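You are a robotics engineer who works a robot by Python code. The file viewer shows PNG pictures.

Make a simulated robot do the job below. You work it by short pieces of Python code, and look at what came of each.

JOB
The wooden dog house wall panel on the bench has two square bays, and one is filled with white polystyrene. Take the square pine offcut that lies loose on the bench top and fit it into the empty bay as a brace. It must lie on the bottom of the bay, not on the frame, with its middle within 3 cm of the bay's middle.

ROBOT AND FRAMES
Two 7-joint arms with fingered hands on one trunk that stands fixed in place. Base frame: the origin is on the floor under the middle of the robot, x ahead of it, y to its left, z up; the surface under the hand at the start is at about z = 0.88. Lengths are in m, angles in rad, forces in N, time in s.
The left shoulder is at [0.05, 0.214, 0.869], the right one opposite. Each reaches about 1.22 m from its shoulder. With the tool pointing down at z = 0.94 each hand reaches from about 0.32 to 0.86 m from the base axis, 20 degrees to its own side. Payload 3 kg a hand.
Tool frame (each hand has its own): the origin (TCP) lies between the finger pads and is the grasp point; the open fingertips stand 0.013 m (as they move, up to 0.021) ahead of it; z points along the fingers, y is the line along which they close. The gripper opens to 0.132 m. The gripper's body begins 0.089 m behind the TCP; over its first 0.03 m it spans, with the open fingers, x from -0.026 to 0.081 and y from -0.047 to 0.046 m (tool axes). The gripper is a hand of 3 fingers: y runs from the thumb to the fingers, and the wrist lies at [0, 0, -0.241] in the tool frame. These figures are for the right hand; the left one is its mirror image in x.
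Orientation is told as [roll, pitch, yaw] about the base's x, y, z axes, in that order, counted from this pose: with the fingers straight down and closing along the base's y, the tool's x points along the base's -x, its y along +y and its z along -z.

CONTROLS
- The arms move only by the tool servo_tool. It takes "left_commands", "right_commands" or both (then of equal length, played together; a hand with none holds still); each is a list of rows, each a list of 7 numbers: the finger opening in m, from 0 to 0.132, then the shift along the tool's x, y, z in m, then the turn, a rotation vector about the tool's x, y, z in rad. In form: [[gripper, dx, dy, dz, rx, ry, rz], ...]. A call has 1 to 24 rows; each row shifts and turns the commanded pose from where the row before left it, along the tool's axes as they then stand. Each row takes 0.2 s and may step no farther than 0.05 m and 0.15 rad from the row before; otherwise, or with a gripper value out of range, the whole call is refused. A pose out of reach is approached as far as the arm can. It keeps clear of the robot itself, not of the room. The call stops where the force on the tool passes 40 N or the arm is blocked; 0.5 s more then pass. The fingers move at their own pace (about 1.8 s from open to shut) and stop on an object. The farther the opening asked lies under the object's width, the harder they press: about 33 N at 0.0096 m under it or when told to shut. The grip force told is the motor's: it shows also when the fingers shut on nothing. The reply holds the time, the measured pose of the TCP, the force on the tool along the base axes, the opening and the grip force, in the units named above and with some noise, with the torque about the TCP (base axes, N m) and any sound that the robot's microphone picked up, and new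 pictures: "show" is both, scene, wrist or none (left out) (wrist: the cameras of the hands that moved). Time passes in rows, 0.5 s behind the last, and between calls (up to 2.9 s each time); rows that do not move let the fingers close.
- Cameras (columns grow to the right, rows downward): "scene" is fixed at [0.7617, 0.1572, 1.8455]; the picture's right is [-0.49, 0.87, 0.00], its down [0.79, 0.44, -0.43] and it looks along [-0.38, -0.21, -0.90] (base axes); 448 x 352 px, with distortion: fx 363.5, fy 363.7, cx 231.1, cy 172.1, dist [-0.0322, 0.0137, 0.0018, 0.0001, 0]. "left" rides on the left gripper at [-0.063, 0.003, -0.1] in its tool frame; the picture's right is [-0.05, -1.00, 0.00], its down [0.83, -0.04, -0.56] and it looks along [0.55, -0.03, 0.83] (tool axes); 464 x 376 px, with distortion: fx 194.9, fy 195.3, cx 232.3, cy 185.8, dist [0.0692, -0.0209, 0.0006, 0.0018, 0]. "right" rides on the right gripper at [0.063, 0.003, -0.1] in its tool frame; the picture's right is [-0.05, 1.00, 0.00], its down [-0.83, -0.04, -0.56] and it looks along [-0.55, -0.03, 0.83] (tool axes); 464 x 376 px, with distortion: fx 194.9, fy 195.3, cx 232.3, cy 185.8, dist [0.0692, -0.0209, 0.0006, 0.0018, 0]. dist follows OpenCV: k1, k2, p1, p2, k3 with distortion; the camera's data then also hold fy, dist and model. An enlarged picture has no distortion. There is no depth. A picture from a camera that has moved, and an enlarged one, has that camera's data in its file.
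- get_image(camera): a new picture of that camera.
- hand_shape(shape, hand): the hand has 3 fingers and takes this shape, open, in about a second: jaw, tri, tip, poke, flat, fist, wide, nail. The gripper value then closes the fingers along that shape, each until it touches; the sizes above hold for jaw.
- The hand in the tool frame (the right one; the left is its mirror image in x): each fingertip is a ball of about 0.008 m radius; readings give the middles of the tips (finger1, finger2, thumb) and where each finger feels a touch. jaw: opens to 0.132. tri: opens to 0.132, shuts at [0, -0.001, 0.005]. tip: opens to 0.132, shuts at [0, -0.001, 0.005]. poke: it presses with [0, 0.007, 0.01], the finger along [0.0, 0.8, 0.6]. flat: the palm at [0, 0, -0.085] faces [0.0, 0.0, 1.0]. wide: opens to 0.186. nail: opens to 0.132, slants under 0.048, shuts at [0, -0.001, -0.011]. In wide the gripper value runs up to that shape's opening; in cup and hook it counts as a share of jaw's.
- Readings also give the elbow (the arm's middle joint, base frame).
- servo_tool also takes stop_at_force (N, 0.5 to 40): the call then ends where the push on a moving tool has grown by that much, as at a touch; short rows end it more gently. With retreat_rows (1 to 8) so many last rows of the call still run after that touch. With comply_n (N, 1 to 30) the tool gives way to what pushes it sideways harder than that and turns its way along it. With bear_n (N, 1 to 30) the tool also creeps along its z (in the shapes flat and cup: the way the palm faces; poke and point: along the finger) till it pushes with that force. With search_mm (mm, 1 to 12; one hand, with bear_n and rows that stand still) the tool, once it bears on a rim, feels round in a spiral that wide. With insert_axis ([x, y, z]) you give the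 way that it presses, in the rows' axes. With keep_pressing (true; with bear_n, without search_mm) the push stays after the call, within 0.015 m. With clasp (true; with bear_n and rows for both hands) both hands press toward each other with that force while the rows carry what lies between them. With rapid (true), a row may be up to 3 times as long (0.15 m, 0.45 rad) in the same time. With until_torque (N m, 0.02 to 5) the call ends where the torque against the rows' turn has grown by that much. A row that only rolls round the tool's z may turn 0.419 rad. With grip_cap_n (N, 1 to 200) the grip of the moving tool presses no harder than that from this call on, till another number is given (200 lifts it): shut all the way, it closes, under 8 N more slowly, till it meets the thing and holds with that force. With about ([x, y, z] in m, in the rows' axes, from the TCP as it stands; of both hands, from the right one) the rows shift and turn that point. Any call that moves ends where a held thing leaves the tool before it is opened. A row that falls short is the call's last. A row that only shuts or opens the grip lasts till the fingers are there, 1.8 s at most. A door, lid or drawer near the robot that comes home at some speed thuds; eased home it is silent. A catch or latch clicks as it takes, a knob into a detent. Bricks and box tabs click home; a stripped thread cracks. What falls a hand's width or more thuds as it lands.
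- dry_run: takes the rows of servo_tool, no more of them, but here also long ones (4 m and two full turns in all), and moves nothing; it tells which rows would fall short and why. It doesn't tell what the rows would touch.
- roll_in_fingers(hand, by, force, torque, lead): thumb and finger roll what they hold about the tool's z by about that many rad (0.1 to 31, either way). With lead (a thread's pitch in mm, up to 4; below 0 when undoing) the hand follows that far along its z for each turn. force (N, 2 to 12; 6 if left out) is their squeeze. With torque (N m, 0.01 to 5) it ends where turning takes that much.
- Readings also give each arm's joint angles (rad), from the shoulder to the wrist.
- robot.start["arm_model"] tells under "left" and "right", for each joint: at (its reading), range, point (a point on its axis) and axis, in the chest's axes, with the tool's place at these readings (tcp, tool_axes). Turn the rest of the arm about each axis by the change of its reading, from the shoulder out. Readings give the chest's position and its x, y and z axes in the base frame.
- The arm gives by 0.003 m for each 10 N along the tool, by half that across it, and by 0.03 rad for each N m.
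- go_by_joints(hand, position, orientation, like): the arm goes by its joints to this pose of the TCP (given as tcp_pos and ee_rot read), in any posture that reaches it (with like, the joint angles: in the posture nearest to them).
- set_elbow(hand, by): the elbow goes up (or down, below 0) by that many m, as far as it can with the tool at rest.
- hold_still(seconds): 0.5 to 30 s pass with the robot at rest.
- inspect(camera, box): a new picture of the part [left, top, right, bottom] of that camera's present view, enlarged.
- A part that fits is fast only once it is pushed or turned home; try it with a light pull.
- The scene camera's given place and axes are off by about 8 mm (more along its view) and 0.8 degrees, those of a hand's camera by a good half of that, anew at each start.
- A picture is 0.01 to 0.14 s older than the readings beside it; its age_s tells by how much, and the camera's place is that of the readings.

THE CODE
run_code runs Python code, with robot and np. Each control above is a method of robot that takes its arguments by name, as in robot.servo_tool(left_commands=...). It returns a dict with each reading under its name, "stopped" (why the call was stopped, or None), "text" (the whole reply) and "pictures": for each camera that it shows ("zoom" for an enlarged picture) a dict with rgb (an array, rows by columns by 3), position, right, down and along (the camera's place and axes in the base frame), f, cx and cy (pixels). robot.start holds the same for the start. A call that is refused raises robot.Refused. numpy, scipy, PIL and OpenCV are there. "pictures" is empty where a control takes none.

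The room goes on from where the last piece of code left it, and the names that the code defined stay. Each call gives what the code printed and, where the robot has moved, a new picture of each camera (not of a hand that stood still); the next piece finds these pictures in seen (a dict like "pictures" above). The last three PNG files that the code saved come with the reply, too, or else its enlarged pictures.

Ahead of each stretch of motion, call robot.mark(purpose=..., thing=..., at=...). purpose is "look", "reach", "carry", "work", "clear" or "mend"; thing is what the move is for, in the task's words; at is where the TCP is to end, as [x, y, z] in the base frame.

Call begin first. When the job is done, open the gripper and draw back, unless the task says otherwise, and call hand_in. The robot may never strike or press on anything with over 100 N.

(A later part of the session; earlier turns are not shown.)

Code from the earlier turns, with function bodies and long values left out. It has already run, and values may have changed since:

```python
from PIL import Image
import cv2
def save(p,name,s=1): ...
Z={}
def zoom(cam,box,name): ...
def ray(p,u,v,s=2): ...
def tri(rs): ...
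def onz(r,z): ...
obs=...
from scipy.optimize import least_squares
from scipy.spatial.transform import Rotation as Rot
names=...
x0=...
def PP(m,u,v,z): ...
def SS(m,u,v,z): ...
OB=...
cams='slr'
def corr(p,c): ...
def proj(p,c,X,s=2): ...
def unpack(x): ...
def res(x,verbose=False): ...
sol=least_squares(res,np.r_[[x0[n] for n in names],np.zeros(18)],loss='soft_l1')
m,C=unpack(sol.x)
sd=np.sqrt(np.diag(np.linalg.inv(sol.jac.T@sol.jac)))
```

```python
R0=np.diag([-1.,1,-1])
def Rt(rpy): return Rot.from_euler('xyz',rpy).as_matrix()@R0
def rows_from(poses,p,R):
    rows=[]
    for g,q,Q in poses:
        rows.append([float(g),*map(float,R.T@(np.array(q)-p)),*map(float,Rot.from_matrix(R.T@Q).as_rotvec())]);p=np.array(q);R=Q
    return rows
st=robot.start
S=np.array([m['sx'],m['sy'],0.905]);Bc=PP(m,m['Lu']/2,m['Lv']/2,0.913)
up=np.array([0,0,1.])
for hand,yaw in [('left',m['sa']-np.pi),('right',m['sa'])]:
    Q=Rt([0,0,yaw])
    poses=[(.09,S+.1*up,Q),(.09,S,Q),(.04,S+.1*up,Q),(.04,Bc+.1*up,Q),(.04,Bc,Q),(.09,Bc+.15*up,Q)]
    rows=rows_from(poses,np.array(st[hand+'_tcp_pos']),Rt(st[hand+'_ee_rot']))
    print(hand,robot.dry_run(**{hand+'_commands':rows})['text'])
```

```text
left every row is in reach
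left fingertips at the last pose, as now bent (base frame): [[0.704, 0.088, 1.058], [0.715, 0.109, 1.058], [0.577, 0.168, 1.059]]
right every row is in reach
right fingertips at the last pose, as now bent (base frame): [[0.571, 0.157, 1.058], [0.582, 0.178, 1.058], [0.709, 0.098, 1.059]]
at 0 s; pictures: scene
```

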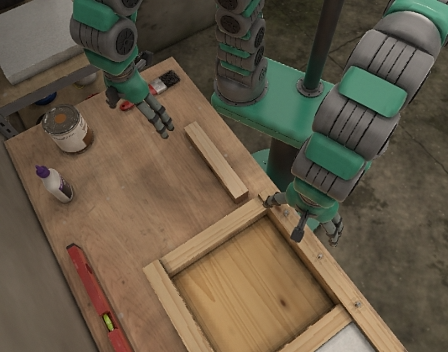

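```python
AM=st['arm_model'];chest=np.array([0,0,0.954])
def fk(hand,q):
    a=AM[hand];R=np.eye(3);t=np.zeros(3);pts=[]
    for i in range(7):
        p=np.array(a['point'][i]);pts.append(R@p+t+chest)
        Ri=Rot.from_rotvec(np.array(a['axis'][i])*(q[i]-a['at'][i])).as_matrix()
        t=t+R@(p-Ri@p);R=R@Ri
    return np.array(pts),R@np.array(a['tcp'])+t+chest,R@np.array(a['tool_axes']).T
def ik(hand,p,Q,q0):
    def f(q):
        _,t,R=fk(hand,q);return np.r_[(t-p)*100,Rot.from_matrix(R.T@Q).as_rotvec()*30,(q-q0)*np.array([1,3,2,4,1,3,.3])*.05]
    return least_squares(f,q0).x
def spheres(hand,q,g=.132):
    pts,t,R=fk(hand,q);out=[]
    for i,r in zip(range(6),[.08,.075,.07,.07,.06,.055]):
        for s in np.linspace(0,1,6): out.append((*(pts[i]*(1-s)+pts[i+1]*s),r))
    sx=1 if hand=='right' else -1
    for l,r in [([0,0,-.14],.045),([0,0,-.11],.045),([sx*.063,0,-.1],.022),([0,g/2+.008,0],.022),([0,-g/2-.008,0],.015),([0,.055,-.05],.025),([0,-.055,-.05],.02)]:
        out.append((*(t+R@np.array(l)),r))
    return np.array(out)
def clear(A,B):
    D=np.linalg.norm(A[:,None,:3]-B[None,:,:3],axis=2)-A[:,None,3]-B[None,:,3]
    i=np.unravel_index(D.argmin(),D.shape);return round(D.min(),3),int(i[0]),int(i[1])
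for hand,other,yaw in [('left','right',m['sa']-np.pi),('right','left',m['sa'])]:
    q=np.array(AM[hand]['at']);O=spheres(other,np.array(AM[other]['at']))
    p0=np.array(st[hand+'_tcp_pos'])
    way=[(p0+(S+.1*up-p0)*s,yaw*s) for s in np.linspace(0,1,6)]+[(S,yaw)]+[(S+(Bc-S)*s+.1*up,yaw) for s in np.linspace(0,1,5)]+[(Bc,yaw)]
    for p,y in way:
        q=ik(hand,p,Rt([0,0,y]),q);print(hand,p,q.round(2),clear(spheres(hand,q),O))
```

```text
left [0.5064 0.1636 1.1506] [-0.12  0.06  0.01  0.33 -0.01  0.55  1.69] (np.float64(0.233), 40, 39)
left [0.4788 0.1047 1.1215] [-0.24  0.05 -0.01  0.36  0.02  0.51  1.4 ] (np.float64(0.186), 40, 39)
left [0.4511 0.0458 1.0924] [-0.36  0.06 -0.03  0.39  0.06  0.47  1.12] (np.float64(0.134), 38, 39)
left [ 0.4235 -0.0131  1.0632] [-0.5   0.07 -0.04  0.4   0.09  0.44  0.84] (np.float64(0.065), 38, 39)
left [ 0.3959 -0.072   1.0341] [-0.63  0.09 -0.06  0.4   0.12  0.42  0.55] (np.float64(0.055), 35, 39)
left [ 0.3683 -0.1309  1.005 ] [-0.75  0.12 -0.08  0.39  0.15  0.41  0.27] (np.float64(0.035), 35, 39)
left [ 0.3683 -0.1309  0.905 ] [-0.74  0.18 -0.08  0.41  0.17  0.32  0.25] (np.float64(0.037), 29, 39)
left [ 0.3683 -0.1309  1.005 ] [-0.75  0.12 -0.08  0.39  0.15  0.41  0.27] (np.float64(0.035), 35, 39)
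left [ 0.4369 -0.0649  1.007 ] [-0.57  0.13 -0.05  0.38  0.1   0.41  0.1 ] (np.float64(0.039), 35, 39)
left [0.5054 0.001  1.009 ] [-0.41  0.14 -0.02  0.35  0.05  0.44 -0.06] (np.float64(0.099), 38, 39)
left [0.574  0.0669 1.011 ] [-0.27  0.17 -0.    0.3   0.    0.48 -0.21] (np.float64(0.17), 38, 39)
left [0.6426 0.1329 1.013 ] [-0.16  0.21  0.02  0.23 -0.03  0.54 -0.34] (np.float64(0.255), 38, 39)
left [0.6426 0.1329 0.913 ] [-0.16  0.25  0.02  0.25 -0.03  0.46 -0.34] (np.float64(0.255), 26, 39)
right [ 0.4716 -0.2503  1.1845] [-0.02  0.03  0.06  0.33 -0.13  0.58 -1.59] (np.float64(0.234), 39, 40)
right [ 0.4509 -0.2264  1.1486] [-0.06  0.02  0.06  0.37 -0.12  0.53 -1.74] (np.float64(0.218), 39, 40)
right [ 0.4303 -0.2025  1.1127] [-0.11  0.02  0.06  0.41 -0.12  0.48 -1.89] (np.float64(0.216), 39, 40)
right [ 0.4096 -0.1787  1.0768] [-0.17  0.03  0.05  0.45 -0.11  0.42 -2.03] (np.float64(0.222), 41, 40)
right [ 0.3889 -0.1548  1.0409] [-0.24  0.04  0.05  0.48 -0.11  0.37 -2.17] (np.float64(0.211), 35, 40)
right [ 0.3683 -0.1309  1.005 ] [-0.32  0.06  0.04  0.51 -0.11  0.31 -2.3 ] (np.float64(0.193), 35, 40)
right [ 0.3683 -0.1309  0.905 ] [-0.32  0.15  0.04  0.54 -0.13  0.18 -2.27] (np.float64(0.185), 23, 28)
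right [ 0.3683 -0.1309  1.005 ] [-0.31  0.06  0.04  0.51 -0.1   0.31 -2.31] (np.float64(0.193), 35, 40)
right [ 0.4369 -0.0649  1.007 ] [-0.41  0.1   0.03  0.43 -0.06  0.38 -2.24] (np.float64(0.104), 35, 40)
right [0.5054 0.001  1.009 ] [-0.47  0.15  0.02  0.34 -0.04  0.45 -2.2 ] (np.float64(0.027), 35, 40)
right [0.574  0.0669 1.011 ] [-0.52  0.21  0.01  0.21 -0.02  0.55 -2.16] (np.float64(0.004), 34, 42)
right [0.6426 0.1329 1.013 ] [-0.56  0.34  0.01 -0.03 -0.02  0.74 -2.14] (np.float64(-0.019), 28, 38)
right [0.6426 0.1329 0.913 ] [-0.56  0.39  0.01 -0.03 -0.01  0.7  -2.14] (np.float64(-0.036), 25, 40)
at 0 s; pictures: none, as the robot has not moved
```

```python
from scipy.interpolate import CubicSpline
from scipy.spatial.transform import Slerp
def ease(n,ramp=.3):
    t=(np.arange(n)+.5)/n;v=np.minimum(1,np.minimum(t,1-t)/ramp);v=np.sin(v*np.pi/2);return np.cumsum(v)/v.sum()
def bez(P,s):
    P=[np.array(p,float) for p in P]
    while len(P)>1: P=[a*(1-s)+b*s for a,b in zip(P[:-1],P[1:])]
    return P[0]
def curve(P,Ra,Rb,ga,gb,n,ramp=.3):
    ss=np.linspace(0,1,400);pts=np.array([bez(P,s) for s in ss]);L=np.r_[0,np.cumsum(np.linalg.norm(np.diff(pts,axis=0),axis=1))];L/=L[-1]
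    sl=Slerp([0,1],Rot.from_matrix([Ra,Rb]));out=[]
    for e in np.clip(ease(n,ramp),0,1):
        out.append((ga+(gb-ga)*e,bez(P,np.interp(e,L,ss)),sl(e).as_matrix()))
    return out
cmd={'p':np.array(st['left_tcp_pos']),'R':Rt(st['left_ee_rot'])}
def play(poses,**kw):
    rows=rows_from(poses,cmd['p'],cmd['R']);A=np.array(rows)
    print('max step',np.linalg.norm(A[:,1:4],axis=1).max(),np.linalg.norm(A[:,4:],axis=1).max())
    r=robot.servo_tool(left_commands=rows,**kw)
    if r['stopped']: cmd['p']=np.array(r['left_tcp_pos']);cmd['R']=Rt(r['left_ee_rot'])
    else: cmd['p']=np.array(poses[-1][1]);cmd['R']=poses[-1][2]
    print(r['text']);return r
Qg=Rt([0,0,m['sa']-np.pi])
H=np.array([m['sx'],m['sy'],0.995])
p0=cmd['p']
poses=curve([p0,[0.44,0.05,1.14],[0.37,-0.10,1.08],H],cmd['R'],Qg,.132,.09,19,.25)
q=np.array(AM['left']['at']);O=spheres('right',np.array(AM['right']['at']))
cl=[]
for g,p,Q in poses:
    q=ik('left',p,Q,q);cl.append(clear(spheres('left',q,g),O)[0])
print(np.array(cl))
robot.mark(purpose='reach',thing='square pine offcut',at=H.tolist())
r=play(poses)
```

```text
[0.23  0.22  0.206 0.191 0.178 0.166 0.151 0.123 0.096 0.073 0.055 0.046
 0.046 0.056 0.049 0.041 0.037 0.036 0.035]
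max step 0.0241411557583779 0.13164847591790776
time_s: 4.3
left_tcp_pos: [0.3681, -0.1307, 0.9948]
left_ee_rot: [0.002, -0.002, -2.049]
left_wrist_force: [0.1, -0.4, -0.4]
left_ft_torque: [-0.02, 0.01, 0.0]
left_grip_width: 0.0907
left_grip_force: 0.1
left_shape: jaw
left_fingertips: [[-0.0122, 0.0536, 0.005], [0.0118, 0.0521, 0.0047], [-0.0001, -0.0556, 0.0036]]
left_joint angles: [-0.899, 0.075, 0.087, 0.44, -0.187, 0.386, 0.457]
left_elbow: [0.2463, 0.0422, 1.422]
right_tcp_pos: [0.4716, -0.2504, 1.1845]
right_ee_rot: [-0.001, -0.001, 0.001]
right_wrist_force: [0.8, -0.3, 0.9]
right_ft_torque: [0.04, -0.01, 0.0]
right_grip_width: 0.1318
right_grip_force: 0.0
right_shape: jaw
right_fingertips: [[0.0117, 0.0739, 0.0045], [-0.0122, 0.0747, 0.0047], [-0.0003, -0.0751, 0.0044]]
right_joint angles: [-0.019, 0.026, 0.063, 0.326, -0.127, 0.585, -1.585]
right_elbow: [0.2203, -0.2465, 1.4907]
left joints allow a turn about the tool's z of: [3.84, -3.142]
chest position: [0.0009, 0.0004, 0.954]
chest axes: [[1.0, 0.0, 0.0], [0.0, 1.0, 0.0], [0.0, 0.0, 1.0]]
at 4 s; pictures: scene, left
```

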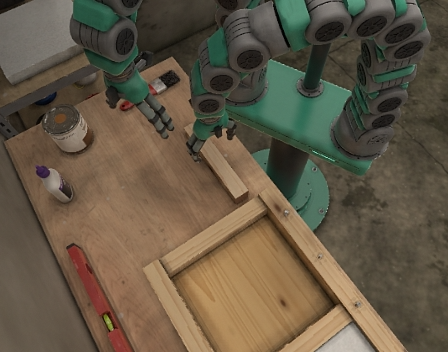

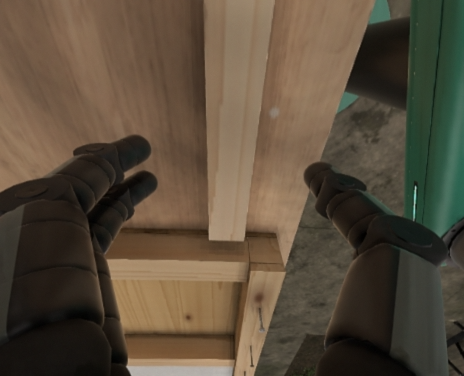

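```python
zoom('left',[130,0,350,260],'l_h1')
zoom('left',[130,210,330,376],'l_h2')
from PIL import ImageDraw
def overlay(n,segs,c,out=None):
    p=Z[n];im=Image.fromarray(p['rgb'].astype(np.uint8));im=im.resize((im.width*2,im.height*2),Image.LANCZOS);d=ImageDraw.Draw(im)
    for a,b in segs: d.line([tuple(proj(p,c,a)),tuple(proj(p,c,b))],fill=(0,255,255),width=1)
    im.save(out or n+'_o.png')
def loop(P): return [(P[i],P[(i+1)%len(P)]) for i in range(len(P))]
def bay(m,z): return loop([PP(m,0,0,z),PP(m,m['Lu'],0,z),PP(m,m['Lu'],m['Lv'],z),PP(m,0,m['Lv'],z)])
stick=loop([SS(m,-1,-1,1),SS(m,1,-1,1),SS(m,1,1,1),SS(m,-1,1,1)])
for X in [SS(m,1,-1,1),SS(m,1,1,1)]: print(proj(Z['l_h1'],C['l'],X),proj(Z['l_h2'],C['l'],X))
overlay('l_h2',stick+bay(m,m['zs'])+bay(m,m['zf']),C['l'])
```

```text
l_h1 (380, 464, 3) {'position': array([ 0.3426, -0.1887,  1.095 ]), 'right': array([-0.9111,  0.4122, -0.002 ]), 'down': array([0.342 , 0.7587, 0.5544]), 'along': array([ 0.2301,  0.5045, -0.8322]), 'f': 294.9, 'cx': 221.3, 'cy': 269.3, 'age_s': 0.047}
l_h2 (380, 464, 3) {'position': array([ 0.3426, -0.1887,  1.095 ]), 'right': array([-0.9111,  0.4122, -0.002 ]), 'down': array([0.342 , 0.7587, 0.5544]), 'along': array([ 0.2301,  0.5045, -0.8322]), 'f': 459.9, 'cx': 237.8, 'cy': -51.7, 'age_s': 0.047}
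[477.4498 710.5978] [529.669  164.5528]
[374.6594 706.6294] [369.3661 158.3641]
at 4 s; pictures: l_h1.png, l_h2.png, l_h2_o.png
```

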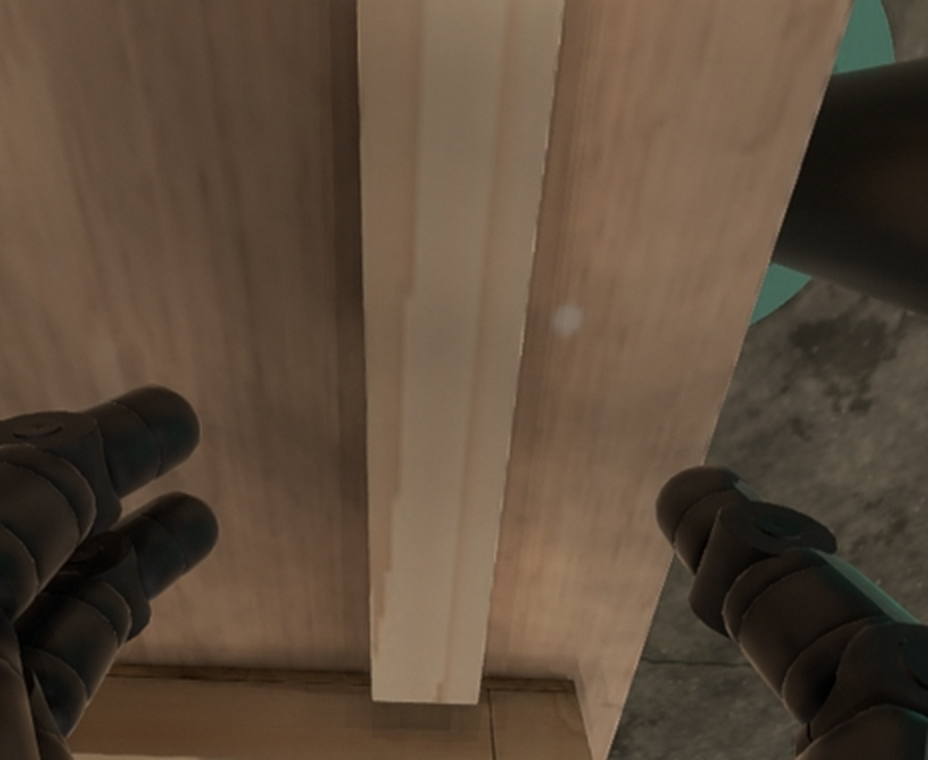

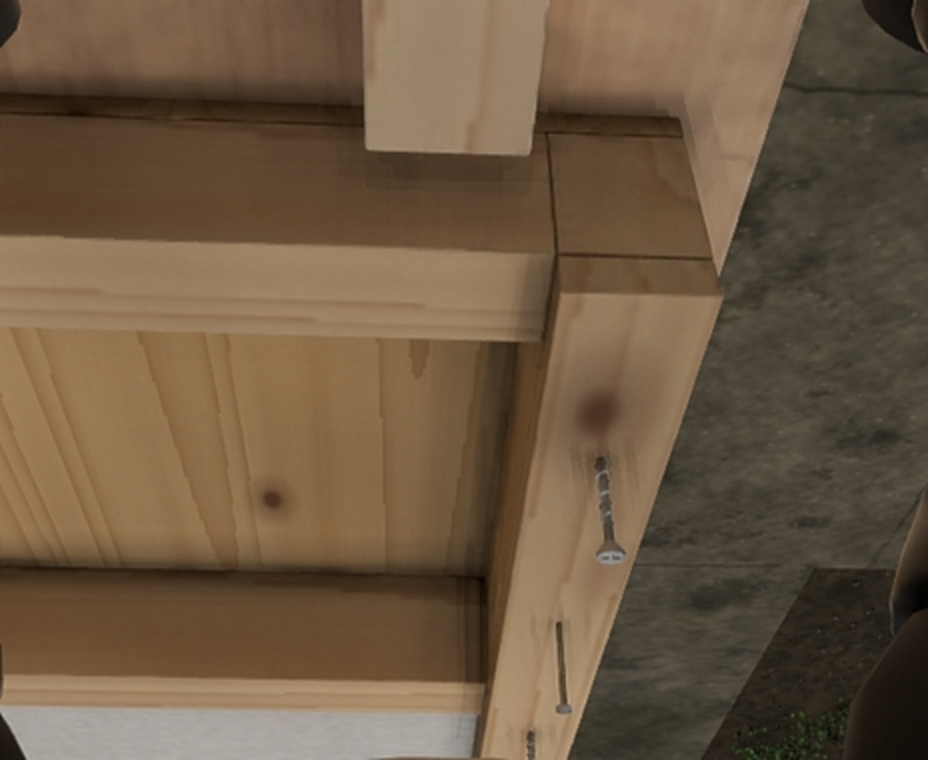

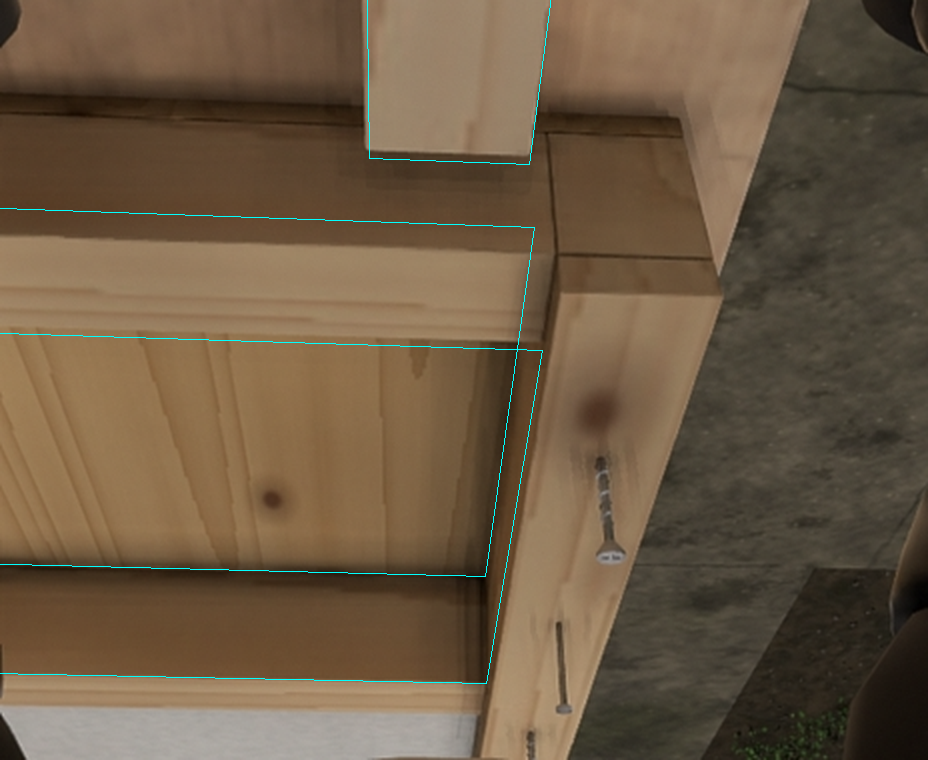

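```python
VIEW={'l_stick':'l0','l_bay':'l0','l_h1':'l1','l_h2':'l1'}
names+=['e3','e4','e5','e6','e7'];m.update(e3=-.4,e4=-.4,e5=.15,e6=.2,e7=.2)
OB+=[
(lambda m:SS(m,1,1,1),[('l_h2',365,150)]),
(lambda m:SS(m,1,-1,1),[('l_h2',531,155)]),
(lambda m:SS(m,m['e3'],1,1),[('l_h1',357,2)]),
(lambda m:SS(m,m['e4'],-1,1),[('l_h1',562,2)]),
(lambda m:PP(m,-m['w'],0,m['zs']),[('l_h2',555,254)]),
(lambda m:PP(m,-m['w'],0,m['zr']),[('l_h2',561,292)]),
(lambda m:PP(m,-m['w'],0,m['zf']),[('l_h2',548,133),('r_stick',705,197)]),
(lambda m:PP(m,-m['w'],-m['w2'],m['zr']),[('l_h2',722,294),('s_c1',541,3)]),
(lambda m:PP(m,-m['w'],-m['w2'],m['zf']),[('l_h2',683,137)]),
(lambda m:PP(m,-m['w'],-m['w2'],m['zt']),[('l_h2',680,118)]),
(lambda m:PP(m,0,0,m['zs']),[('l_h2',542,342)]),
(lambda m:PP(m,m['Lu'],0,m['zf']),[('l_h2',483,578)]),
(lambda m:PP(m,m['Lu'],0,m['zs']),[('l_h2',486,682)]),
(lambda m:PP(m,0,m['e5'],m['zs']),[('l_h2',20,327)]),
(lambda m:PP(m,m['Lu'],m['e6'],m['zs']),[('l_h2',20,674)]),
(lambda m:PP(m,m['Lu'],m['e7'],m['zf']),[('l_h2',20,568)]),
(lambda m:PP(m,m['ku'],m['kv'],m['zf']),[('l_h2',272,499)]),
(lambda m:PP(m,m['s1u'],m['s1v'],m['s1z']),[('l_h2',611,556)]),
(lambda m:PP(m,m['nu'],m['nv'],m['nz']),[('l_h2',564,710)]),
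]
def fit(m,verbose=True):
    views=sorted(set(VIEW.values()));N=len(names)
    def unp(x):
        mm=dict(zip(names,x[:N]));CC={c:x[N+6*i:N+6*i+6] for i,c in enumerate(list(cams)+views)};return mm,CC
    def rs(x,vb=False):
        mm,CC=unp(x);r=[]
        for f,ol in OB:
            X=f(mm)
            for n,u,v in ol:
                e=proj(Z[n],CC[n[0]]+(CC[VIEW[n]] if n in VIEW else 0),X)-[u,v]
                if vb and np.abs(e).max()>3: print(n,u,v,e.round(1))
                r+=list(e/(2*Z[n]['f'])/(0.001 if n[0]=='s' else 0.002))
        for c in cams:
            k=1 if c=='s' else .55
            r+=list(CC[c][:3]/(np.array([.005,.005,.008])*k))+list(CC[c][3:]/(.009*k))
        for c in views: r+=list(CC[c][:3]/.0004)+list(CC[c][3:]/.0015)
        r.append((mm['zt']-.88)/.01)
        return np.array(r)
    sol=least_squares(rs,np.r_[[m[n] for n in names],np.zeros(6*(3+len(views)))],loss='soft_l1')
    mm,CC=unp(sol.x);rs(sol.x,verbose)
    sd=np.sqrt(np.diag(np.linalg.inv(sol.jac.T@sol.jac)))
    print({n:(round(float(mm[n]),4),round(float(s),4)) for n,s in zip(names,sd) if n[0]!='e'});print(CC)
    print('bay centre',PP(mm,mm['Lu']/2,mm['Lv']/2,mm['zf']))
    return mm,CC
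m,C=fit(m)
```

```text
l_stick 353 168 [-10.  -3.]
l_bay 767 432 [-3.7  5.7]
s_c2 184 341 [ 0.5 -3.4]
s_c2 364 220 [ 5.7 -2.1]
r_corner 398 415 [-5.4  4.8]
r_corner 234 388 [4.  0.6]
l_bay 93 60 [ 0.8 -3.5]
s_bay 322 700 [-3.4  0.9]
s_c1 751 377 [1.4 3.3]
l_h2 531 155 [-3.1 -0.3]
l_h2 722 294 [0.7 3. ]
{'px': (0.4366, 0.0012), 'py': (0.0725, 0.0011), 'pa': (1.095, 0.004), 'Lu': (0.2935, 0.0019), 'Lv': (0.3095, 0.002), 'w': (0.0445, 0.0006), 'w2': (0.045, 0.0006), 'zf': (0.8902, 0.0043), 'zs': (0.9346, 0.004), 'zr': (0.9467, 0.004), 'zt': (0.8816, 0.0043), 'sx': (0.3673, 0.0011), 'sy': (-0.1327, 0.0013), 'sa': (1.0959, 0.0042), 'sl': (0.2781, 0.002), 'sw': (0.0442, 0.0005), 'sh': (0.0443, 0.001), 'ku': (0.2127, 0.0016), 'kv': (0.1058, 0.001), 's1u': (0.0452, 0.001), 's1v': (-0.0228, 0.0005), 's1z': (0.9747, 0.0039), 'nu': (0.1805, 0.0014), 'nv': (-0.0231, 0.0006), 'nz': (0.9747, 0.0039), 's2u': (0.3152, 0.0023), 's2v': (-0.0228, 0.0008), 's2z': (0.9777, 0.0044)}
{'s': array([-0.0028, -0.0011, -0.015 , -0.0028, -0.0103,  0.0129]), 'l': array([ 0.0011,  0.0039,  0.0014,  0.0017,  0.0031, -0.0008]), 'r': array([-0.0002, -0.002 ,  0.0039, -0.0023,  0.0034,  0.0009]), 'l0': array([ 0.    ,  0.    , -0.    , -0.    , -0.0001, -0.0009]), 'l1': array([0.    , 0.    , 0.    , 0.0002, 0.0004, 0.0008])}
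bay centre [0.6414 0.1321 0.8902]
at 4 s; pictures: none, as the robot has not moved
```

```python
G=np.array([m['sx'],m['sy'],0.912]);Qg=Rt([0,0,m['sa']-np.pi])
robot.mark(purpose='reach',thing='square pine offcut',at=G.tolist())
poses=curve([cmd['p'],G],cmd['R'],Qg,.09,.068,7,.4)
poses+=[(0.0,G,Qg)]
r=play(poses,grip_cap_n=25)
```

```text
max step 0.016549796288905617 0.0008039525437492933
time_s: 7.8
left_tcp_pos: [0.3672, -0.133, 0.9112]
left_ee_rot: [0.003, -0.003, -2.048]
left_wrist_force: [-0.7, -0.1, 0.5]
left_ft_torque: [0.02, 0.01, -0.01]
left_grip_width: 0.0395
left_grip_force: 24.6
left_shape: jaw
left_fingertips: [[-0.0123, 0.0279, 0.0046], [0.0117, 0.0279, 0.0051], [-0.0003, -0.0276, 0.0044]]
left_touch: [[-0.0119, 0.0225, 0.0051], [0.0125, 0.0233, 0.0049], [0.0001, -0.0214, 0.0044]]
left_joint angles: [-0.876, 0.105, 0.073, 0.485, -0.178, 0.295, 0.468]
left_elbow: [0.2637, 0.0091, 1.3764]
right_tcp_pos: [0.4716, -0.2504, 1.1845]
right_ee_rot: [-0.001, -0.001, 0.001]
right_wrist_force: [-0.1, -1.4, 0.3]
right_ft_torque: [0.02, -0.02, 0.0]
right_grip_width: 0.1318
right_grip_force: 0.0
right_shape: jaw
right_fingertips: [[0.0117, 0.0739, 0.0045], [-0.0122, 0.0747, 0.0047], [-0.0003, -0.0751, 0.0044]]
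right_joint angles: [-0.019, 0.026, 0.063, 0.326, -0.127, 0.585, -1.585]
right_elbow: [0.2203, -0.2465, 1.4907]
left joints allow a turn about the tool's z of: [3.84, -3.142]
chest position: [0.0009, 0.0004, 0.954]
chest axes: [[1.0, 0.0, 0.0], [0.0, 1.0, 0.0], [0.0, 0.0, 1.0]]
at 8 s; pictures: scene, left
```

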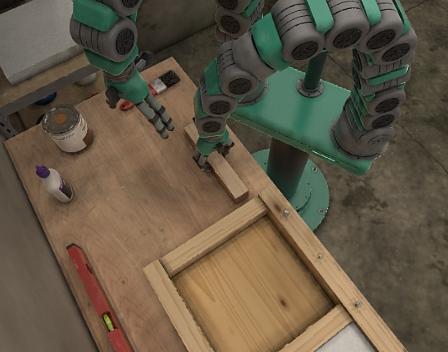

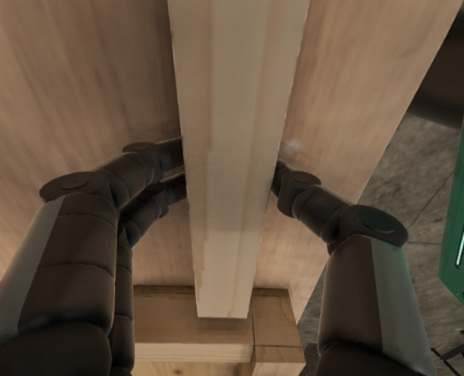

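```python
zoom('left',[130,230,330,376],'l_g')
zoom('scene',[170,110,280,220],'s_g')
for X in [SS(m,1,-1,1),SS(m,1,1,1)]: print(proj(Z['l_g'],C['l'],X))
print([proj(Z['s_g'],C['s'],SS(m,a,b,1)) for a,b in [(-1,1),(-1,-1),(1,-1),(1,1)]])
rg=r
```

```text
l_g (380, 464, 3) {'position': array([ 0.3403, -0.1891,  1.0106]), 'right': array([-0.9112,  0.4119, -0.002 ]), 'down': array([0.3419, 0.7589, 0.5543]), 'along': array([ 0.2298,  0.5044, -0.8323]), 'f': 460.9, 'cx': 237.7, 'cy': -52.5, 'age_s': 0.02}
s_g (352, 448, 3) {'position': array([0.7617, 0.1572, 1.8455]), 'right': array([-0.4867,  0.8736,  0.    ]), 'down': array([ 0.788 ,  0.439 , -0.4317]), 'along': array([-0.3771, -0.2101, -0.902 ]), 'f': 1161.4, 'cx': 243.4, 'cy': 198.8, 'age_s': 0.022}
[537.809  495.9735]
[312.0892 490.3683]
[array([182.4378, 114.2684]), array([261.819 ,  69.5595]), array([597.9385, 513.3102]), array([513.9474, 567.04  ])]
at 8 s; pictures: l_g.png, s_g.png
```

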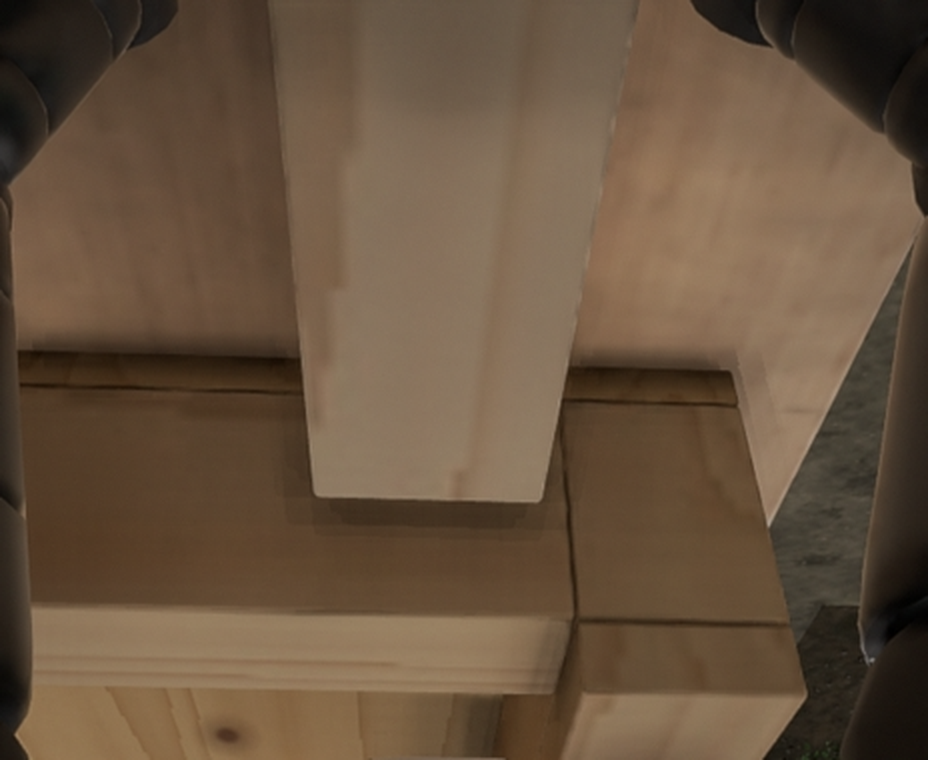

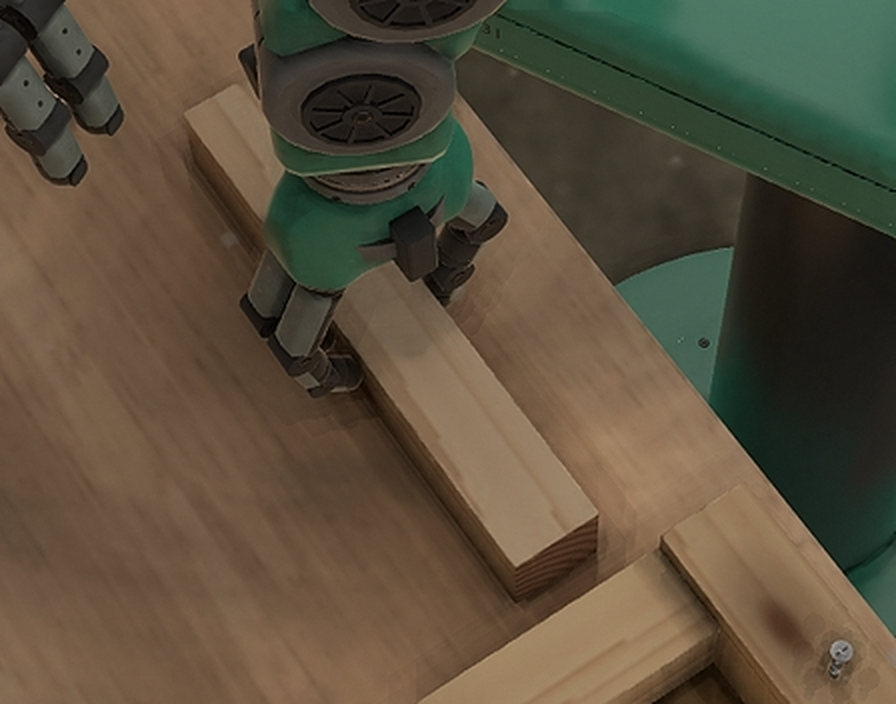

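```python
VIEW['l_g']='l2'
OB+=[
(lambda m:SS(m,1,1,1),[('l_g',314,497)]),
(lambda m:SS(m,1,-1,1),[('l_g',542,503)]),
(lambda m:PP(m,-m['w'],0,m['zs']),[('l_g',576,620)]),
(lambda m:PP(m,-m['w'],0,m['zr']),[('l_g',583,693)]),
(lambda m:PP(m,-m['w'],0,m['zf']),[('l_g',562,400)]),
(lambda m:PP(m,-m['w'],-m['w2'],m['zr']),[('l_g',807,697)]),
(lambda m:PP(m,-m['w'],-m['w2'],m['zf']),[('l_g',738,406)]),
(lambda m:PP(m,-m['w'],-m['w2'],m['zt']),[('l_g',732,371)]),
(lambda m:PP(m,0,0,m['zs']),[('l_g',555,694)]),
(lambda m:PP(m,m['ku'],m['kv'],m['zf']),[('l_g',228,735)]),
(lambda m:PP(m,m['zr']*0+m['Lu']*0,0,m['zs']),[]),
]
m,C=fit(m)
pg=np.array(rg['left_tcp_pos'])
off=np.array([m['sx'],m['sy'],m['zt']])-pg   # stick's bottom centre relative to TCP
print('off',off)
Bc=PP(m,m['Lu']/2,m['Lv']/2,m['zf'])
T=Bc-off;Hb=np.array([T[0],T[1],0.985]);Qb=Rt([0,0,m['pa']-m['sa']+m['sa']-np.pi])
G=cmd['p'];U=np.array([np.cos(m['pa']),np.sin(m['pa']),0]);V=np.array([np.sin(m['pa']),-np.cos(m['pa']),0])
P=[G,G+.10*up,G+.15*up,G+.13*up+.12*U,Hb+.05*up-.08*U-.04*V,Hb+.06*up,Hb]
poses=curve(P,cmd['R'],Qb,0,0,24,.3)
q=np.array(r['left_joint angles'])
for g,p,Q in poses:
    q=ik('left',p,Q,q);print(p,'travel u',round((p-G)@U,3),'bottom',round(p[2]+off[2],3),clear(spheres('left',q,.04),O)[0])
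```

```text
l_stick 353 168 [-10.5  -3. ]
l_bay 767 432 [-3.5  5.7]
r_stick 842 194 [-3.1 -0.4]
s_c2 184 341 [ 0.8 -4.2]
s_c2 364 220 [ 4.7 -1.9]
r_corner 398 415 [-5.8  5.2]
r_corner 234 388 [4.2 0.2]
s_c3 690 436 [ 0.6 -3.2]
l_bay 93 60 [ 1.  -3.3]
s_bay 322 700 [-3.9  0.9]
s_c1 751 377 [1.2 3.3]
l_h2 722 294 [0.  3.3]
{'px': (0.436, 0.0009), 'py': (0.0723, 0.001), 'pa': (1.0949, 0.0039), 'Lu': (0.2925, 0.0013), 'Lv': (0.3085, 0.0014), 'w': (0.0442, 0.0005), 'w2': (0.0445, 0.0004), 'zf': (0.8916, 0.0039), 'zs': (0.936, 0.0038), 'zr': (0.948, 0.0038), 'zt': (0.883, 0.0039), 'sx': (0.367, 0.0011), 'sy': (-0.132, 0.0011), 'sa': (1.0968, 0.0041), 'sl': (0.277, 0.0015), 'sw': (0.044, 0.0004), 'sh': (0.0445, 0.0006), 'ku': (0.212, 0.0012), 'kv': (0.1053, 0.0007), 's1u': (0.0451, 0.0009), 's1v': (-0.0227, 0.0005), 's1z': (0.9758, 0.0038), 'nu': (0.18, 0.0011), 'nv': (-0.023, 0.0006), 'nz': (0.9759, 0.0038), 's2u': (0.3141, 0.0017), 's2v': (-0.0226, 0.0008), 's2z': (0.979, 0.0043)}
{'s': array([-0.0026, -0.0011, -0.0123, -0.0021, -0.0099,  0.0127]), 'l': array([ 0.0015,  0.0046,  0.0017,  0.0009,  0.0031, -0.0009]), 'r': array([ 0.0009, -0.0023,  0.0035, -0.0019,  0.0033,  0.001 ]), 'l0': array([ 0.    ,  0.    , -0.    , -0.    , -0.0001, -0.0008]), 'l1': array([ 0.0001,  0.0002, -0.    ,  0.0001,  0.0005,  0.0008]), 'l2': array([-0.0001, -0.0002,  0.    ,  0.0001, -0.0001, -0.0001])}
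bay centre [0.6401 0.1317 0.8916]
off [-0.0002  0.001  -0.0282]
[ 0.3673 -0.1327  0.9148] travel u 0.0 bottom 0.887 0.034
[ 0.3673 -0.1327  0.9232] travel u 0.0 bottom 0.895 0.032
[ 0.3674 -0.1325  0.9368] travel u 0.0 bottom 0.909 0.031
[ 0.3678 -0.1317  0.9548] travel u 0.001 bottom 0.927 0.031
[ 0.3695 -0.129   0.9762] travel u 0.004 bottom 0.948 0.035
[ 0.3745 -0.1215  0.9987] travel u 0.013 bottom 0.97 0.034
[ 0.385 -0.107  1.017] travel u 0.031 bottom 0.989 0.034
[ 0.3996 -0.0886  1.0281] travel u 0.054 bottom 1.0 0.039
[ 0.4161 -0.0693  1.0342] travel u 0.079 bottom 1.006 0.047
[ 0.4334 -0.0502  1.0375] travel u 0.104 bottom 1.009 0.059
[ 0.4514 -0.0313  1.0392] travel u 0.129 bottom 1.011 0.067
[ 0.4698 -0.0129  1.0398] travel u 0.154 bottom 1.012 0.076
[0.4886 0.0052 1.0396] travel u 0.178 bottom 1.011 0.09
[0.5078 0.0229 1.0389] travel u 0.203 bottom 1.011 0.106
[0.5273 0.0403 1.0377] travel u 0.227 bottom 1.009 0.125
[0.547  0.0573 1.0359] travel u 0.251 bottom 1.008 0.146
[0.5669 0.0739 1.0334] travel u 0.275 bottom 1.005 0.168
[0.5868 0.0899 1.03  ] travel u 0.298 bottom 1.002 0.19
[0.6056 0.1046 1.0251] travel u 0.32 bottom 0.997 0.211
[0.6219 0.117  1.0179] travel u 0.339 bottom 0.99 0.231
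[0.6337 0.1258 1.0077] travel u 0.352 bottom 0.979 0.246
[0.6391 0.1297 0.9961] travel u 0.358 bottom 0.968 0.255
[0.6403 0.1306 0.9878] travel u 0.359 bottom 0.96 0.255
[0.6404 0.1306 0.985 ] travel u 0.359 bottom 0.957 0.255
at 8 s; pictures: none, as the robot has not moved
```

```python
robot.mark(purpose='carry',thing='square pine offcut',at=Hb.tolist())
r=play(poses)
zoom('left',[110,220,350,376],'l_b')
zoom('scene',[150,190,370,352],'s_b')
```

```text
max step 0.0260939994277882 5.6092711906239306e-05
time_s: 12.8
left_tcp_pos: [0.6408, 0.132, 0.9851]
left_ee_rot: [0.003, -0.003, -2.048]
left_wrist_force: [0.0, 0.2, -2.2]
left_ft_torque: [0.01, 0.01, 0.02]
left_grip_width: 0.0392
left_grip_force: 25.4
left_shape: jaw
left_fingertips: [[-0.0123, 0.0279, 0.0046], [0.0117, 0.0279, 0.0051], [-0.0003, -0.0276, 0.0044]]
left_touch: [[-0.0114, 0.0238, 0.0055], [0.0116, 0.0229, 0.005], [0.0003, -0.0227, 0.0034]]
left_joint angles: [-0.538, 0.173, 0.305, 0.281, -0.525, 0.476, -0.19]
left_elbow: [0.4179, 0.1986, 1.3548]
right_tcp_pos: [0.4717, -0.2503, 1.1844]
right_ee_rot: [-0.001, -0.001, 0.001]
right_wrist_force: [-0.6, -0.2, 0.7]
right_ft_torque: [0.02, 0.0, 0.01]
right_grip_width: 0.1318
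right_grip_force: 0.1
right_shape: jaw
right_fingertips: [[0.0117, 0.0739, 0.0045], [-0.0122, 0.0747, 0.0047], [-0.0003, -0.0751, 0.0044]]
right_joint angles: [-0.019, 0.026, 0.063, 0.326, -0.127, 0.585, -1.585]
right_elbow: [0.2203, -0.2465, 1.4907]
left joints allow a turn about the tool's z of: [2.793, -3.316]
chest position: [0.0009, 0.0004, 0.954]
chest axes: [[1.0, 0.0, 0.0], [0.0, 1.0, 0.0], [0.0, 0.0, 1.0]]
l_b (380, 464, 3) {'position': array([0.6148, 0.0737, 1.0856]), 'right': array([-0.9116,  0.4112, -0.0011]), 'down': array([0.3417, 0.7591, 0.5542]), 'along': array([ 0.2286,  0.5048, -0.8324]), 'f': 385.8, 'cx': 236.9, 'cy': 17.9, 'age_s': 0.032}
s_b (352, 448, 3) {'position': array([0.7617, 0.1572, 1.8455]), 'right': array([-0.4867,  0.8736,  0.    ]), 'down': array([ 0.788 ,  0.439 , -0.4317]), 'along': array([-0.3771, -0.2101, -0.902 ]), 'f': 734.3, 'cx': 164.8, 'cy': -22.4, 'age_s': 0.034}
at 13 s; pictures: scene, left, l_b.png, s_b.png
```

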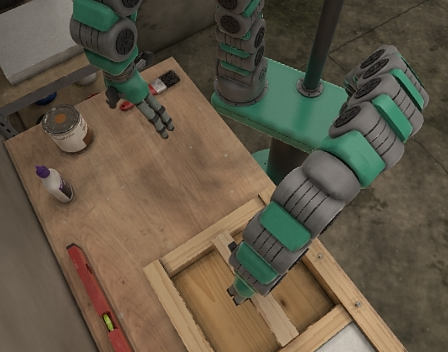

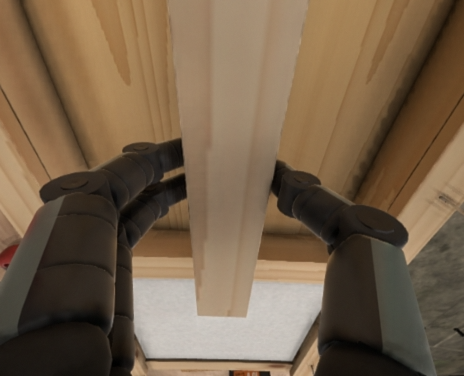

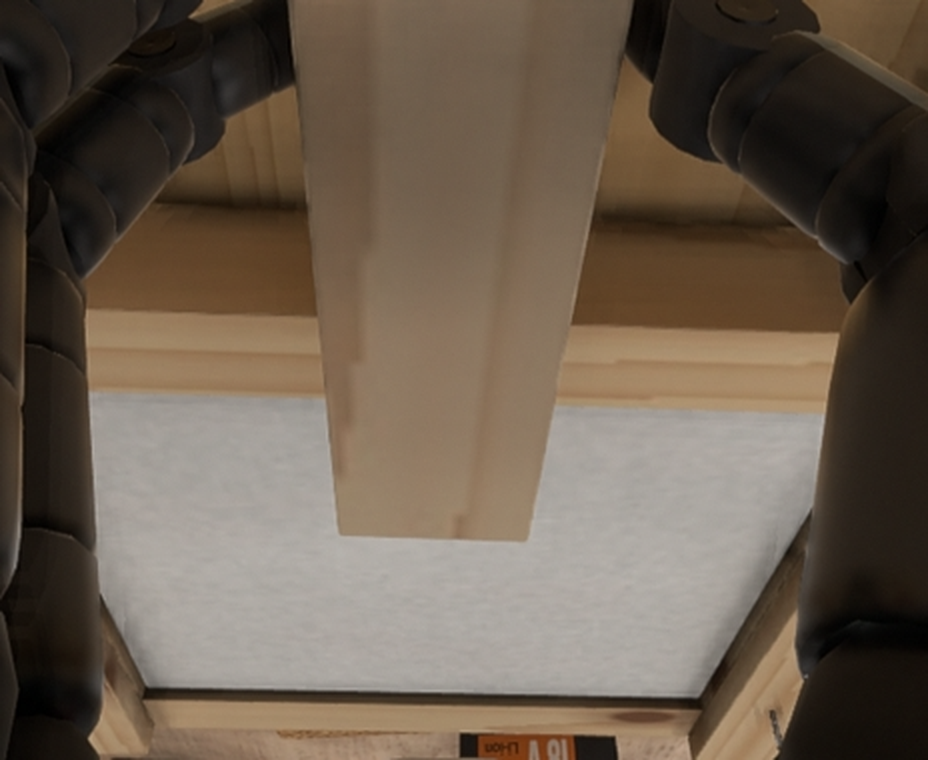

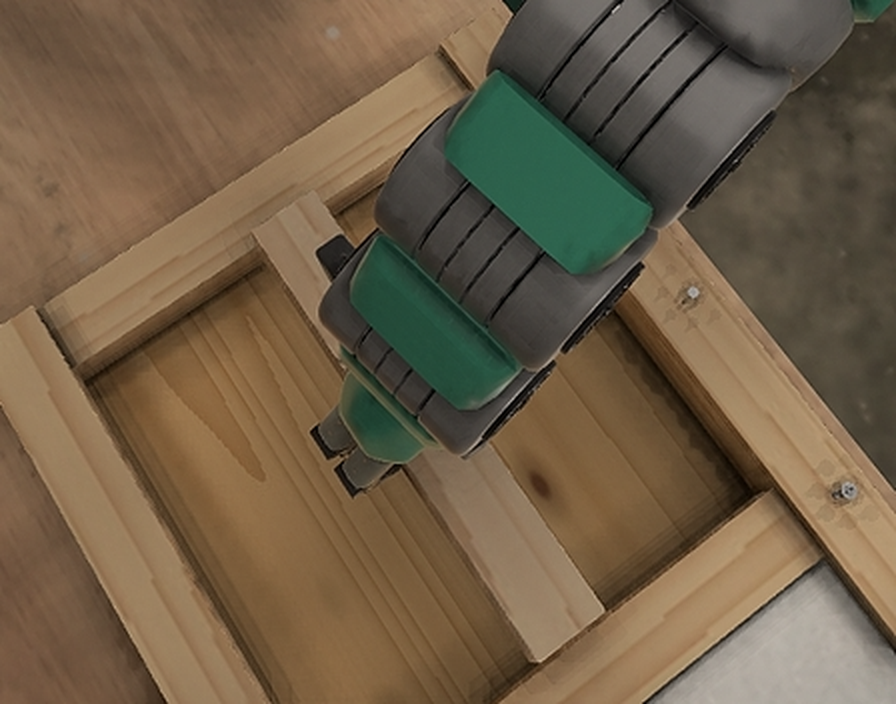

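```python
def rayc(n,u,v):
    p=Z[n];o,R=corr(p,C[n[0]]);u=(u+.5)/2-.5;v=(v+.5)/2-.5
    d=R@np.array([(u-p['cx'])/p['f'],(v-p['cy'])/p['f'],1]);return o,d/np.linalg.norm(d)
U=np.array([np.cos(m['pa']),np.sin(m['pa']),0]);V=np.array([np.sin(m['pa']),-np.cos(m['pa']),0])
def uv(X): d=X-np.array([m['px'],m['py'],0]);return np.array([d@U,d@V,X[2]])
ztop=r['left_tcp_pos'][2]+off[2]+m['sh']
print('Lu',m['Lu'],'Lv/2',m['Lv']/2,'ztop',ztop)
for u,v in [(252,232),(315,190),(606,612),(537,663)]: print('scene stick',uv(onz(rayc('s_b',u,v),ztop)))
for u,v in [(339,535),(528,542)]: print('hand stick',uv(onz(rayc('l_b',u,v),ztop)))
print('tri',[uv(tri([rayc('l_b',*a),rayc('s_b',*b)])[0]) for a,b in [((339,535),(537,663)),((528,542),(606,612))]])
for u,v in [(100,310),(300,316),(600,325),(820,332)]: print('hand stud top',uv(onz(rayc('l_b',u,v),m['zs'])))
for u,v in [(200,206),(700,226)]: print('hand stud foot',uv(onz(rayc('l_b',u,v),m['zf'])))
for u,v in [(100,392),(800,413)]: print('hand stud far',uv(onz(rayc('l_b',u,v),m['zs'])))
for u,v in [(770,490),(500,700),(200,287),(80,367)]: print('scene stud',uv(onz(rayc('s_b',u,v),m['zs'])))
print('tcp',uv(np.array(r['left_tcp_pos'])))
```

```text
Lu 0.29254228111335984 Lv/2 0.15427139024856207 ztop 1.001368435683323
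scene stick [0.0064 0.1772 1.0014]
scene stick [0.0062 0.1321 1.0014]
scene stick [0.2849 0.1326 1.0014]
scene stick [0.2838 0.1778 1.0014]
hand stick [0.2853 0.1772 1.0014]
hand stick [0.2865 0.133  1.0014]
tri [array([0.2838, 0.1774, 1.002 ]), array([0.2848, 0.1329, 1.0021])]
hand stud top [0.2946 0.2601 0.936 ]
hand stud top [0.2943 0.1991 0.936 ]
hand stud top [0.2938 0.1059 0.936 ]
hand stud top [0.2936 0.0362 0.936 ]
hand stud foot [0.2948 0.2427 0.8916]
hand stud foot [0.2954 0.063  0.8916]
hand stud far [0.3387 0.2693 0.936 ]
hand stud far [0.3386 0.0294 0.936 ]
scene stud [0.2918 0.0021 0.936 ]
scene stud [0.2914 0.2003 0.936 ]
scene stud [0.0008 0.2173 0.936 ]
scene stud [0.0011 0.3043 0.936 ]
tcp [0.1469 0.1547 0.9851]
at 13 s; pictures: none, as the robot has not moved
```

```python
E=np.array([cmd['p'][0],cmd['p'][1],0.9168])+0.0007*U
robot.mark(purpose='carry',thing='square pine offcut',at=[float(E[0]),float(E[1]),0.92])
zs=np.r_[np.linspace(0.985,0.925,13)[1:],0.922,0.920,0.918,0.9168]
poses=[(0,np.array([E[0],E[1],z]),Qb) for z in zs]
r=play(poses,stop_at_force=4)
```

```text
max step 0.005048762224545736 0.0
time_s: 16.7
left_tcp_pos: [0.6409, 0.1317, 0.9213]
left_ee_rot: [0.003, -0.003, -2.048]
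left_wrist_force: [-0.3, 0.3, -1.6]
left_ft_torque: [0.0, 0.0, -0.03]
left_grip_width: 0.0393
left_grip_force: 25.2
left_shape: jaw
left_fingertips: [[-0.0123, 0.0279, 0.0046], [0.0117, 0.0279, 0.0051], [-0.0003, -0.0276, 0.0044]]
left_touch: [[-0.0118, 0.0225, 0.005], [0.0117, 0.0226, 0.0045], [0.0004, -0.0221, 0.004]]
left_joint angles: [-0.529, 0.187, 0.337, 0.314, -0.588, 0.422, -0.15]
left_elbow: [0.4311, 0.2053, 1.323]
right_tcp_pos: [0.4716, -0.2503, 1.1845]
right_ee_rot: [-0.001, -0.001, 0.001]
right_wrist_force: [0.2, 0.6, 0.0]
right_ft_torque: [0.0, 0.03, 0.0]
right_grip_width: 0.1318
right_grip_force: 0.0
right_shape: jaw
right_fingertips: [[0.0117, 0.0739, 0.0045], [-0.0122, 0.0747, 0.0047], [-0.0003, -0.0751, 0.0044]]
right_joint angles: [-0.019, 0.026, 0.063, 0.326, -0.127, 0.585, -1.585]
right_elbow: [0.2203, -0.2465, 1.4907]
left joints allow a turn about the tool's z of: [2.793, -3.316]
chest position: [0.0009, 0.0004, 0.954]
chest axes: [[1.0, 0.0, 0.0], [0.0, 1.0, 0.0], [0.0, 0.0, 1.0]]
stopped in row 16 (left hand): the force on the tool changed by as much as was asked; the commanded pose now lies on the row's line, as far along as the tool got
at 17 s; pictures: scene, left
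```

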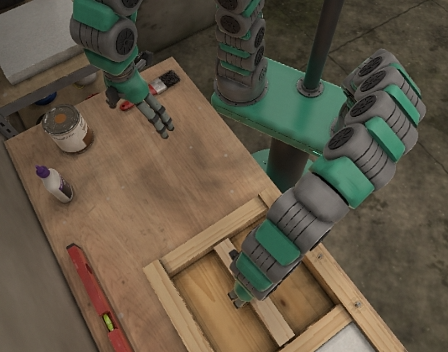

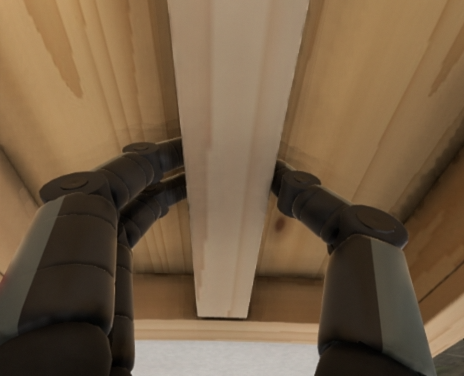

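```python
p=cmd['p'].copy();Q=cmd['R'].copy()
F=np.array([0.53,0.16,1.12])
robot.mark(purpose='clear',thing='square pine offcut',at=F.tolist())
p1=p-0.001*up
poses=[(0,p1,Q),(0.075,p1,Q)]+curve([p1,p1+.11*up,p1+.18*up,F],Q,Q,.075,.132,13,.35)
r=play(poses)
zoom('scene',[150,190,370,352],'s_f')
zoom('left',[80,60,400,330],'l_f')
```

```text
max step 0.02683538008065699 3.1099180994295973e-18
time_s: 21.1
left_tcp_pos: [0.5306, 0.1593, 1.1185]
left_ee_rot: [0.005, -0.001, -2.048]
left_wrist_force: [-0.3, 0.6, -0.4]
left_ft_torque: [-0.03, 0.02, 0.0]
left_grip_width: 0.1321
left_grip_force: 0.0
left_shape: jaw
left_fingertips: [[-0.0126, 0.0741, 0.0064], [0.0118, 0.0736, 0.0056], [0.0001, -0.0745, 0.0045]]
left_joint angles: [-0.536, 0.051, 0.284, 0.316, -0.564, 0.559, -0.105]
left_elbow: [0.2993, 0.2485, 1.4421]
right_tcp_pos: [0.4716, -0.2504, 1.1845]
right_ee_rot: [-0.001, -0.001, 0.001]
right_wrist_force: [-0.8, -0.4, -0.5]
right_ft_torque: [0.03, 0.01, 0.02]
right_grip_width: 0.1318
right_grip_force: 0.1
right_shape: jaw
right_fingertips: [[0.0117, 0.0739, 0.0045], [-0.0122, 0.0747, 0.0047], [-0.0003, -0.0751, 0.0044]]
right_joint angles: [-0.019, 0.026, 0.063, 0.326, -0.127, 0.585, -1.585]
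right_elbow: [0.2188, -0.2464, 1.496]
left joints allow a turn about the tool's z of: [3.142, -3.491]
chest position: [0.0009, 0.0004, 0.954]
chest axes: [[1.0, 0.0, 0.0], [0.0, 1.0, 0.0], [0.0, 0.0, 1.0]]
s_f (352, 448, 3) {'position': array([0.7617, 0.1572, 1.8455]), 'right': array([-0.4867,  0.8736,  0.    ]), 'down': array([ 0.788 ,  0.439 , -0.4317]), 'along': array([-0.3771, -0.2101, -0.902 ]), 'f': 734.3, 'cx': 164.8, 'cy': -22.4, 'age_s': 0.027}
l_f (380, 464, 3) {'position': array([0.5037, 0.1018, 1.2194]), 'right': array([-0.9112,  0.4119, -0.0024]), 'down': array([0.3421, 0.76  , 0.5527]), 'along': array([ 0.2294,  0.5028, -0.8334]), 'f': 282.5, 'cx': 222.5, 'cy': 177.9, 'age_s': 0.025}
at 21 s; pictures: scene, left, s_f.png, l_f.png
```

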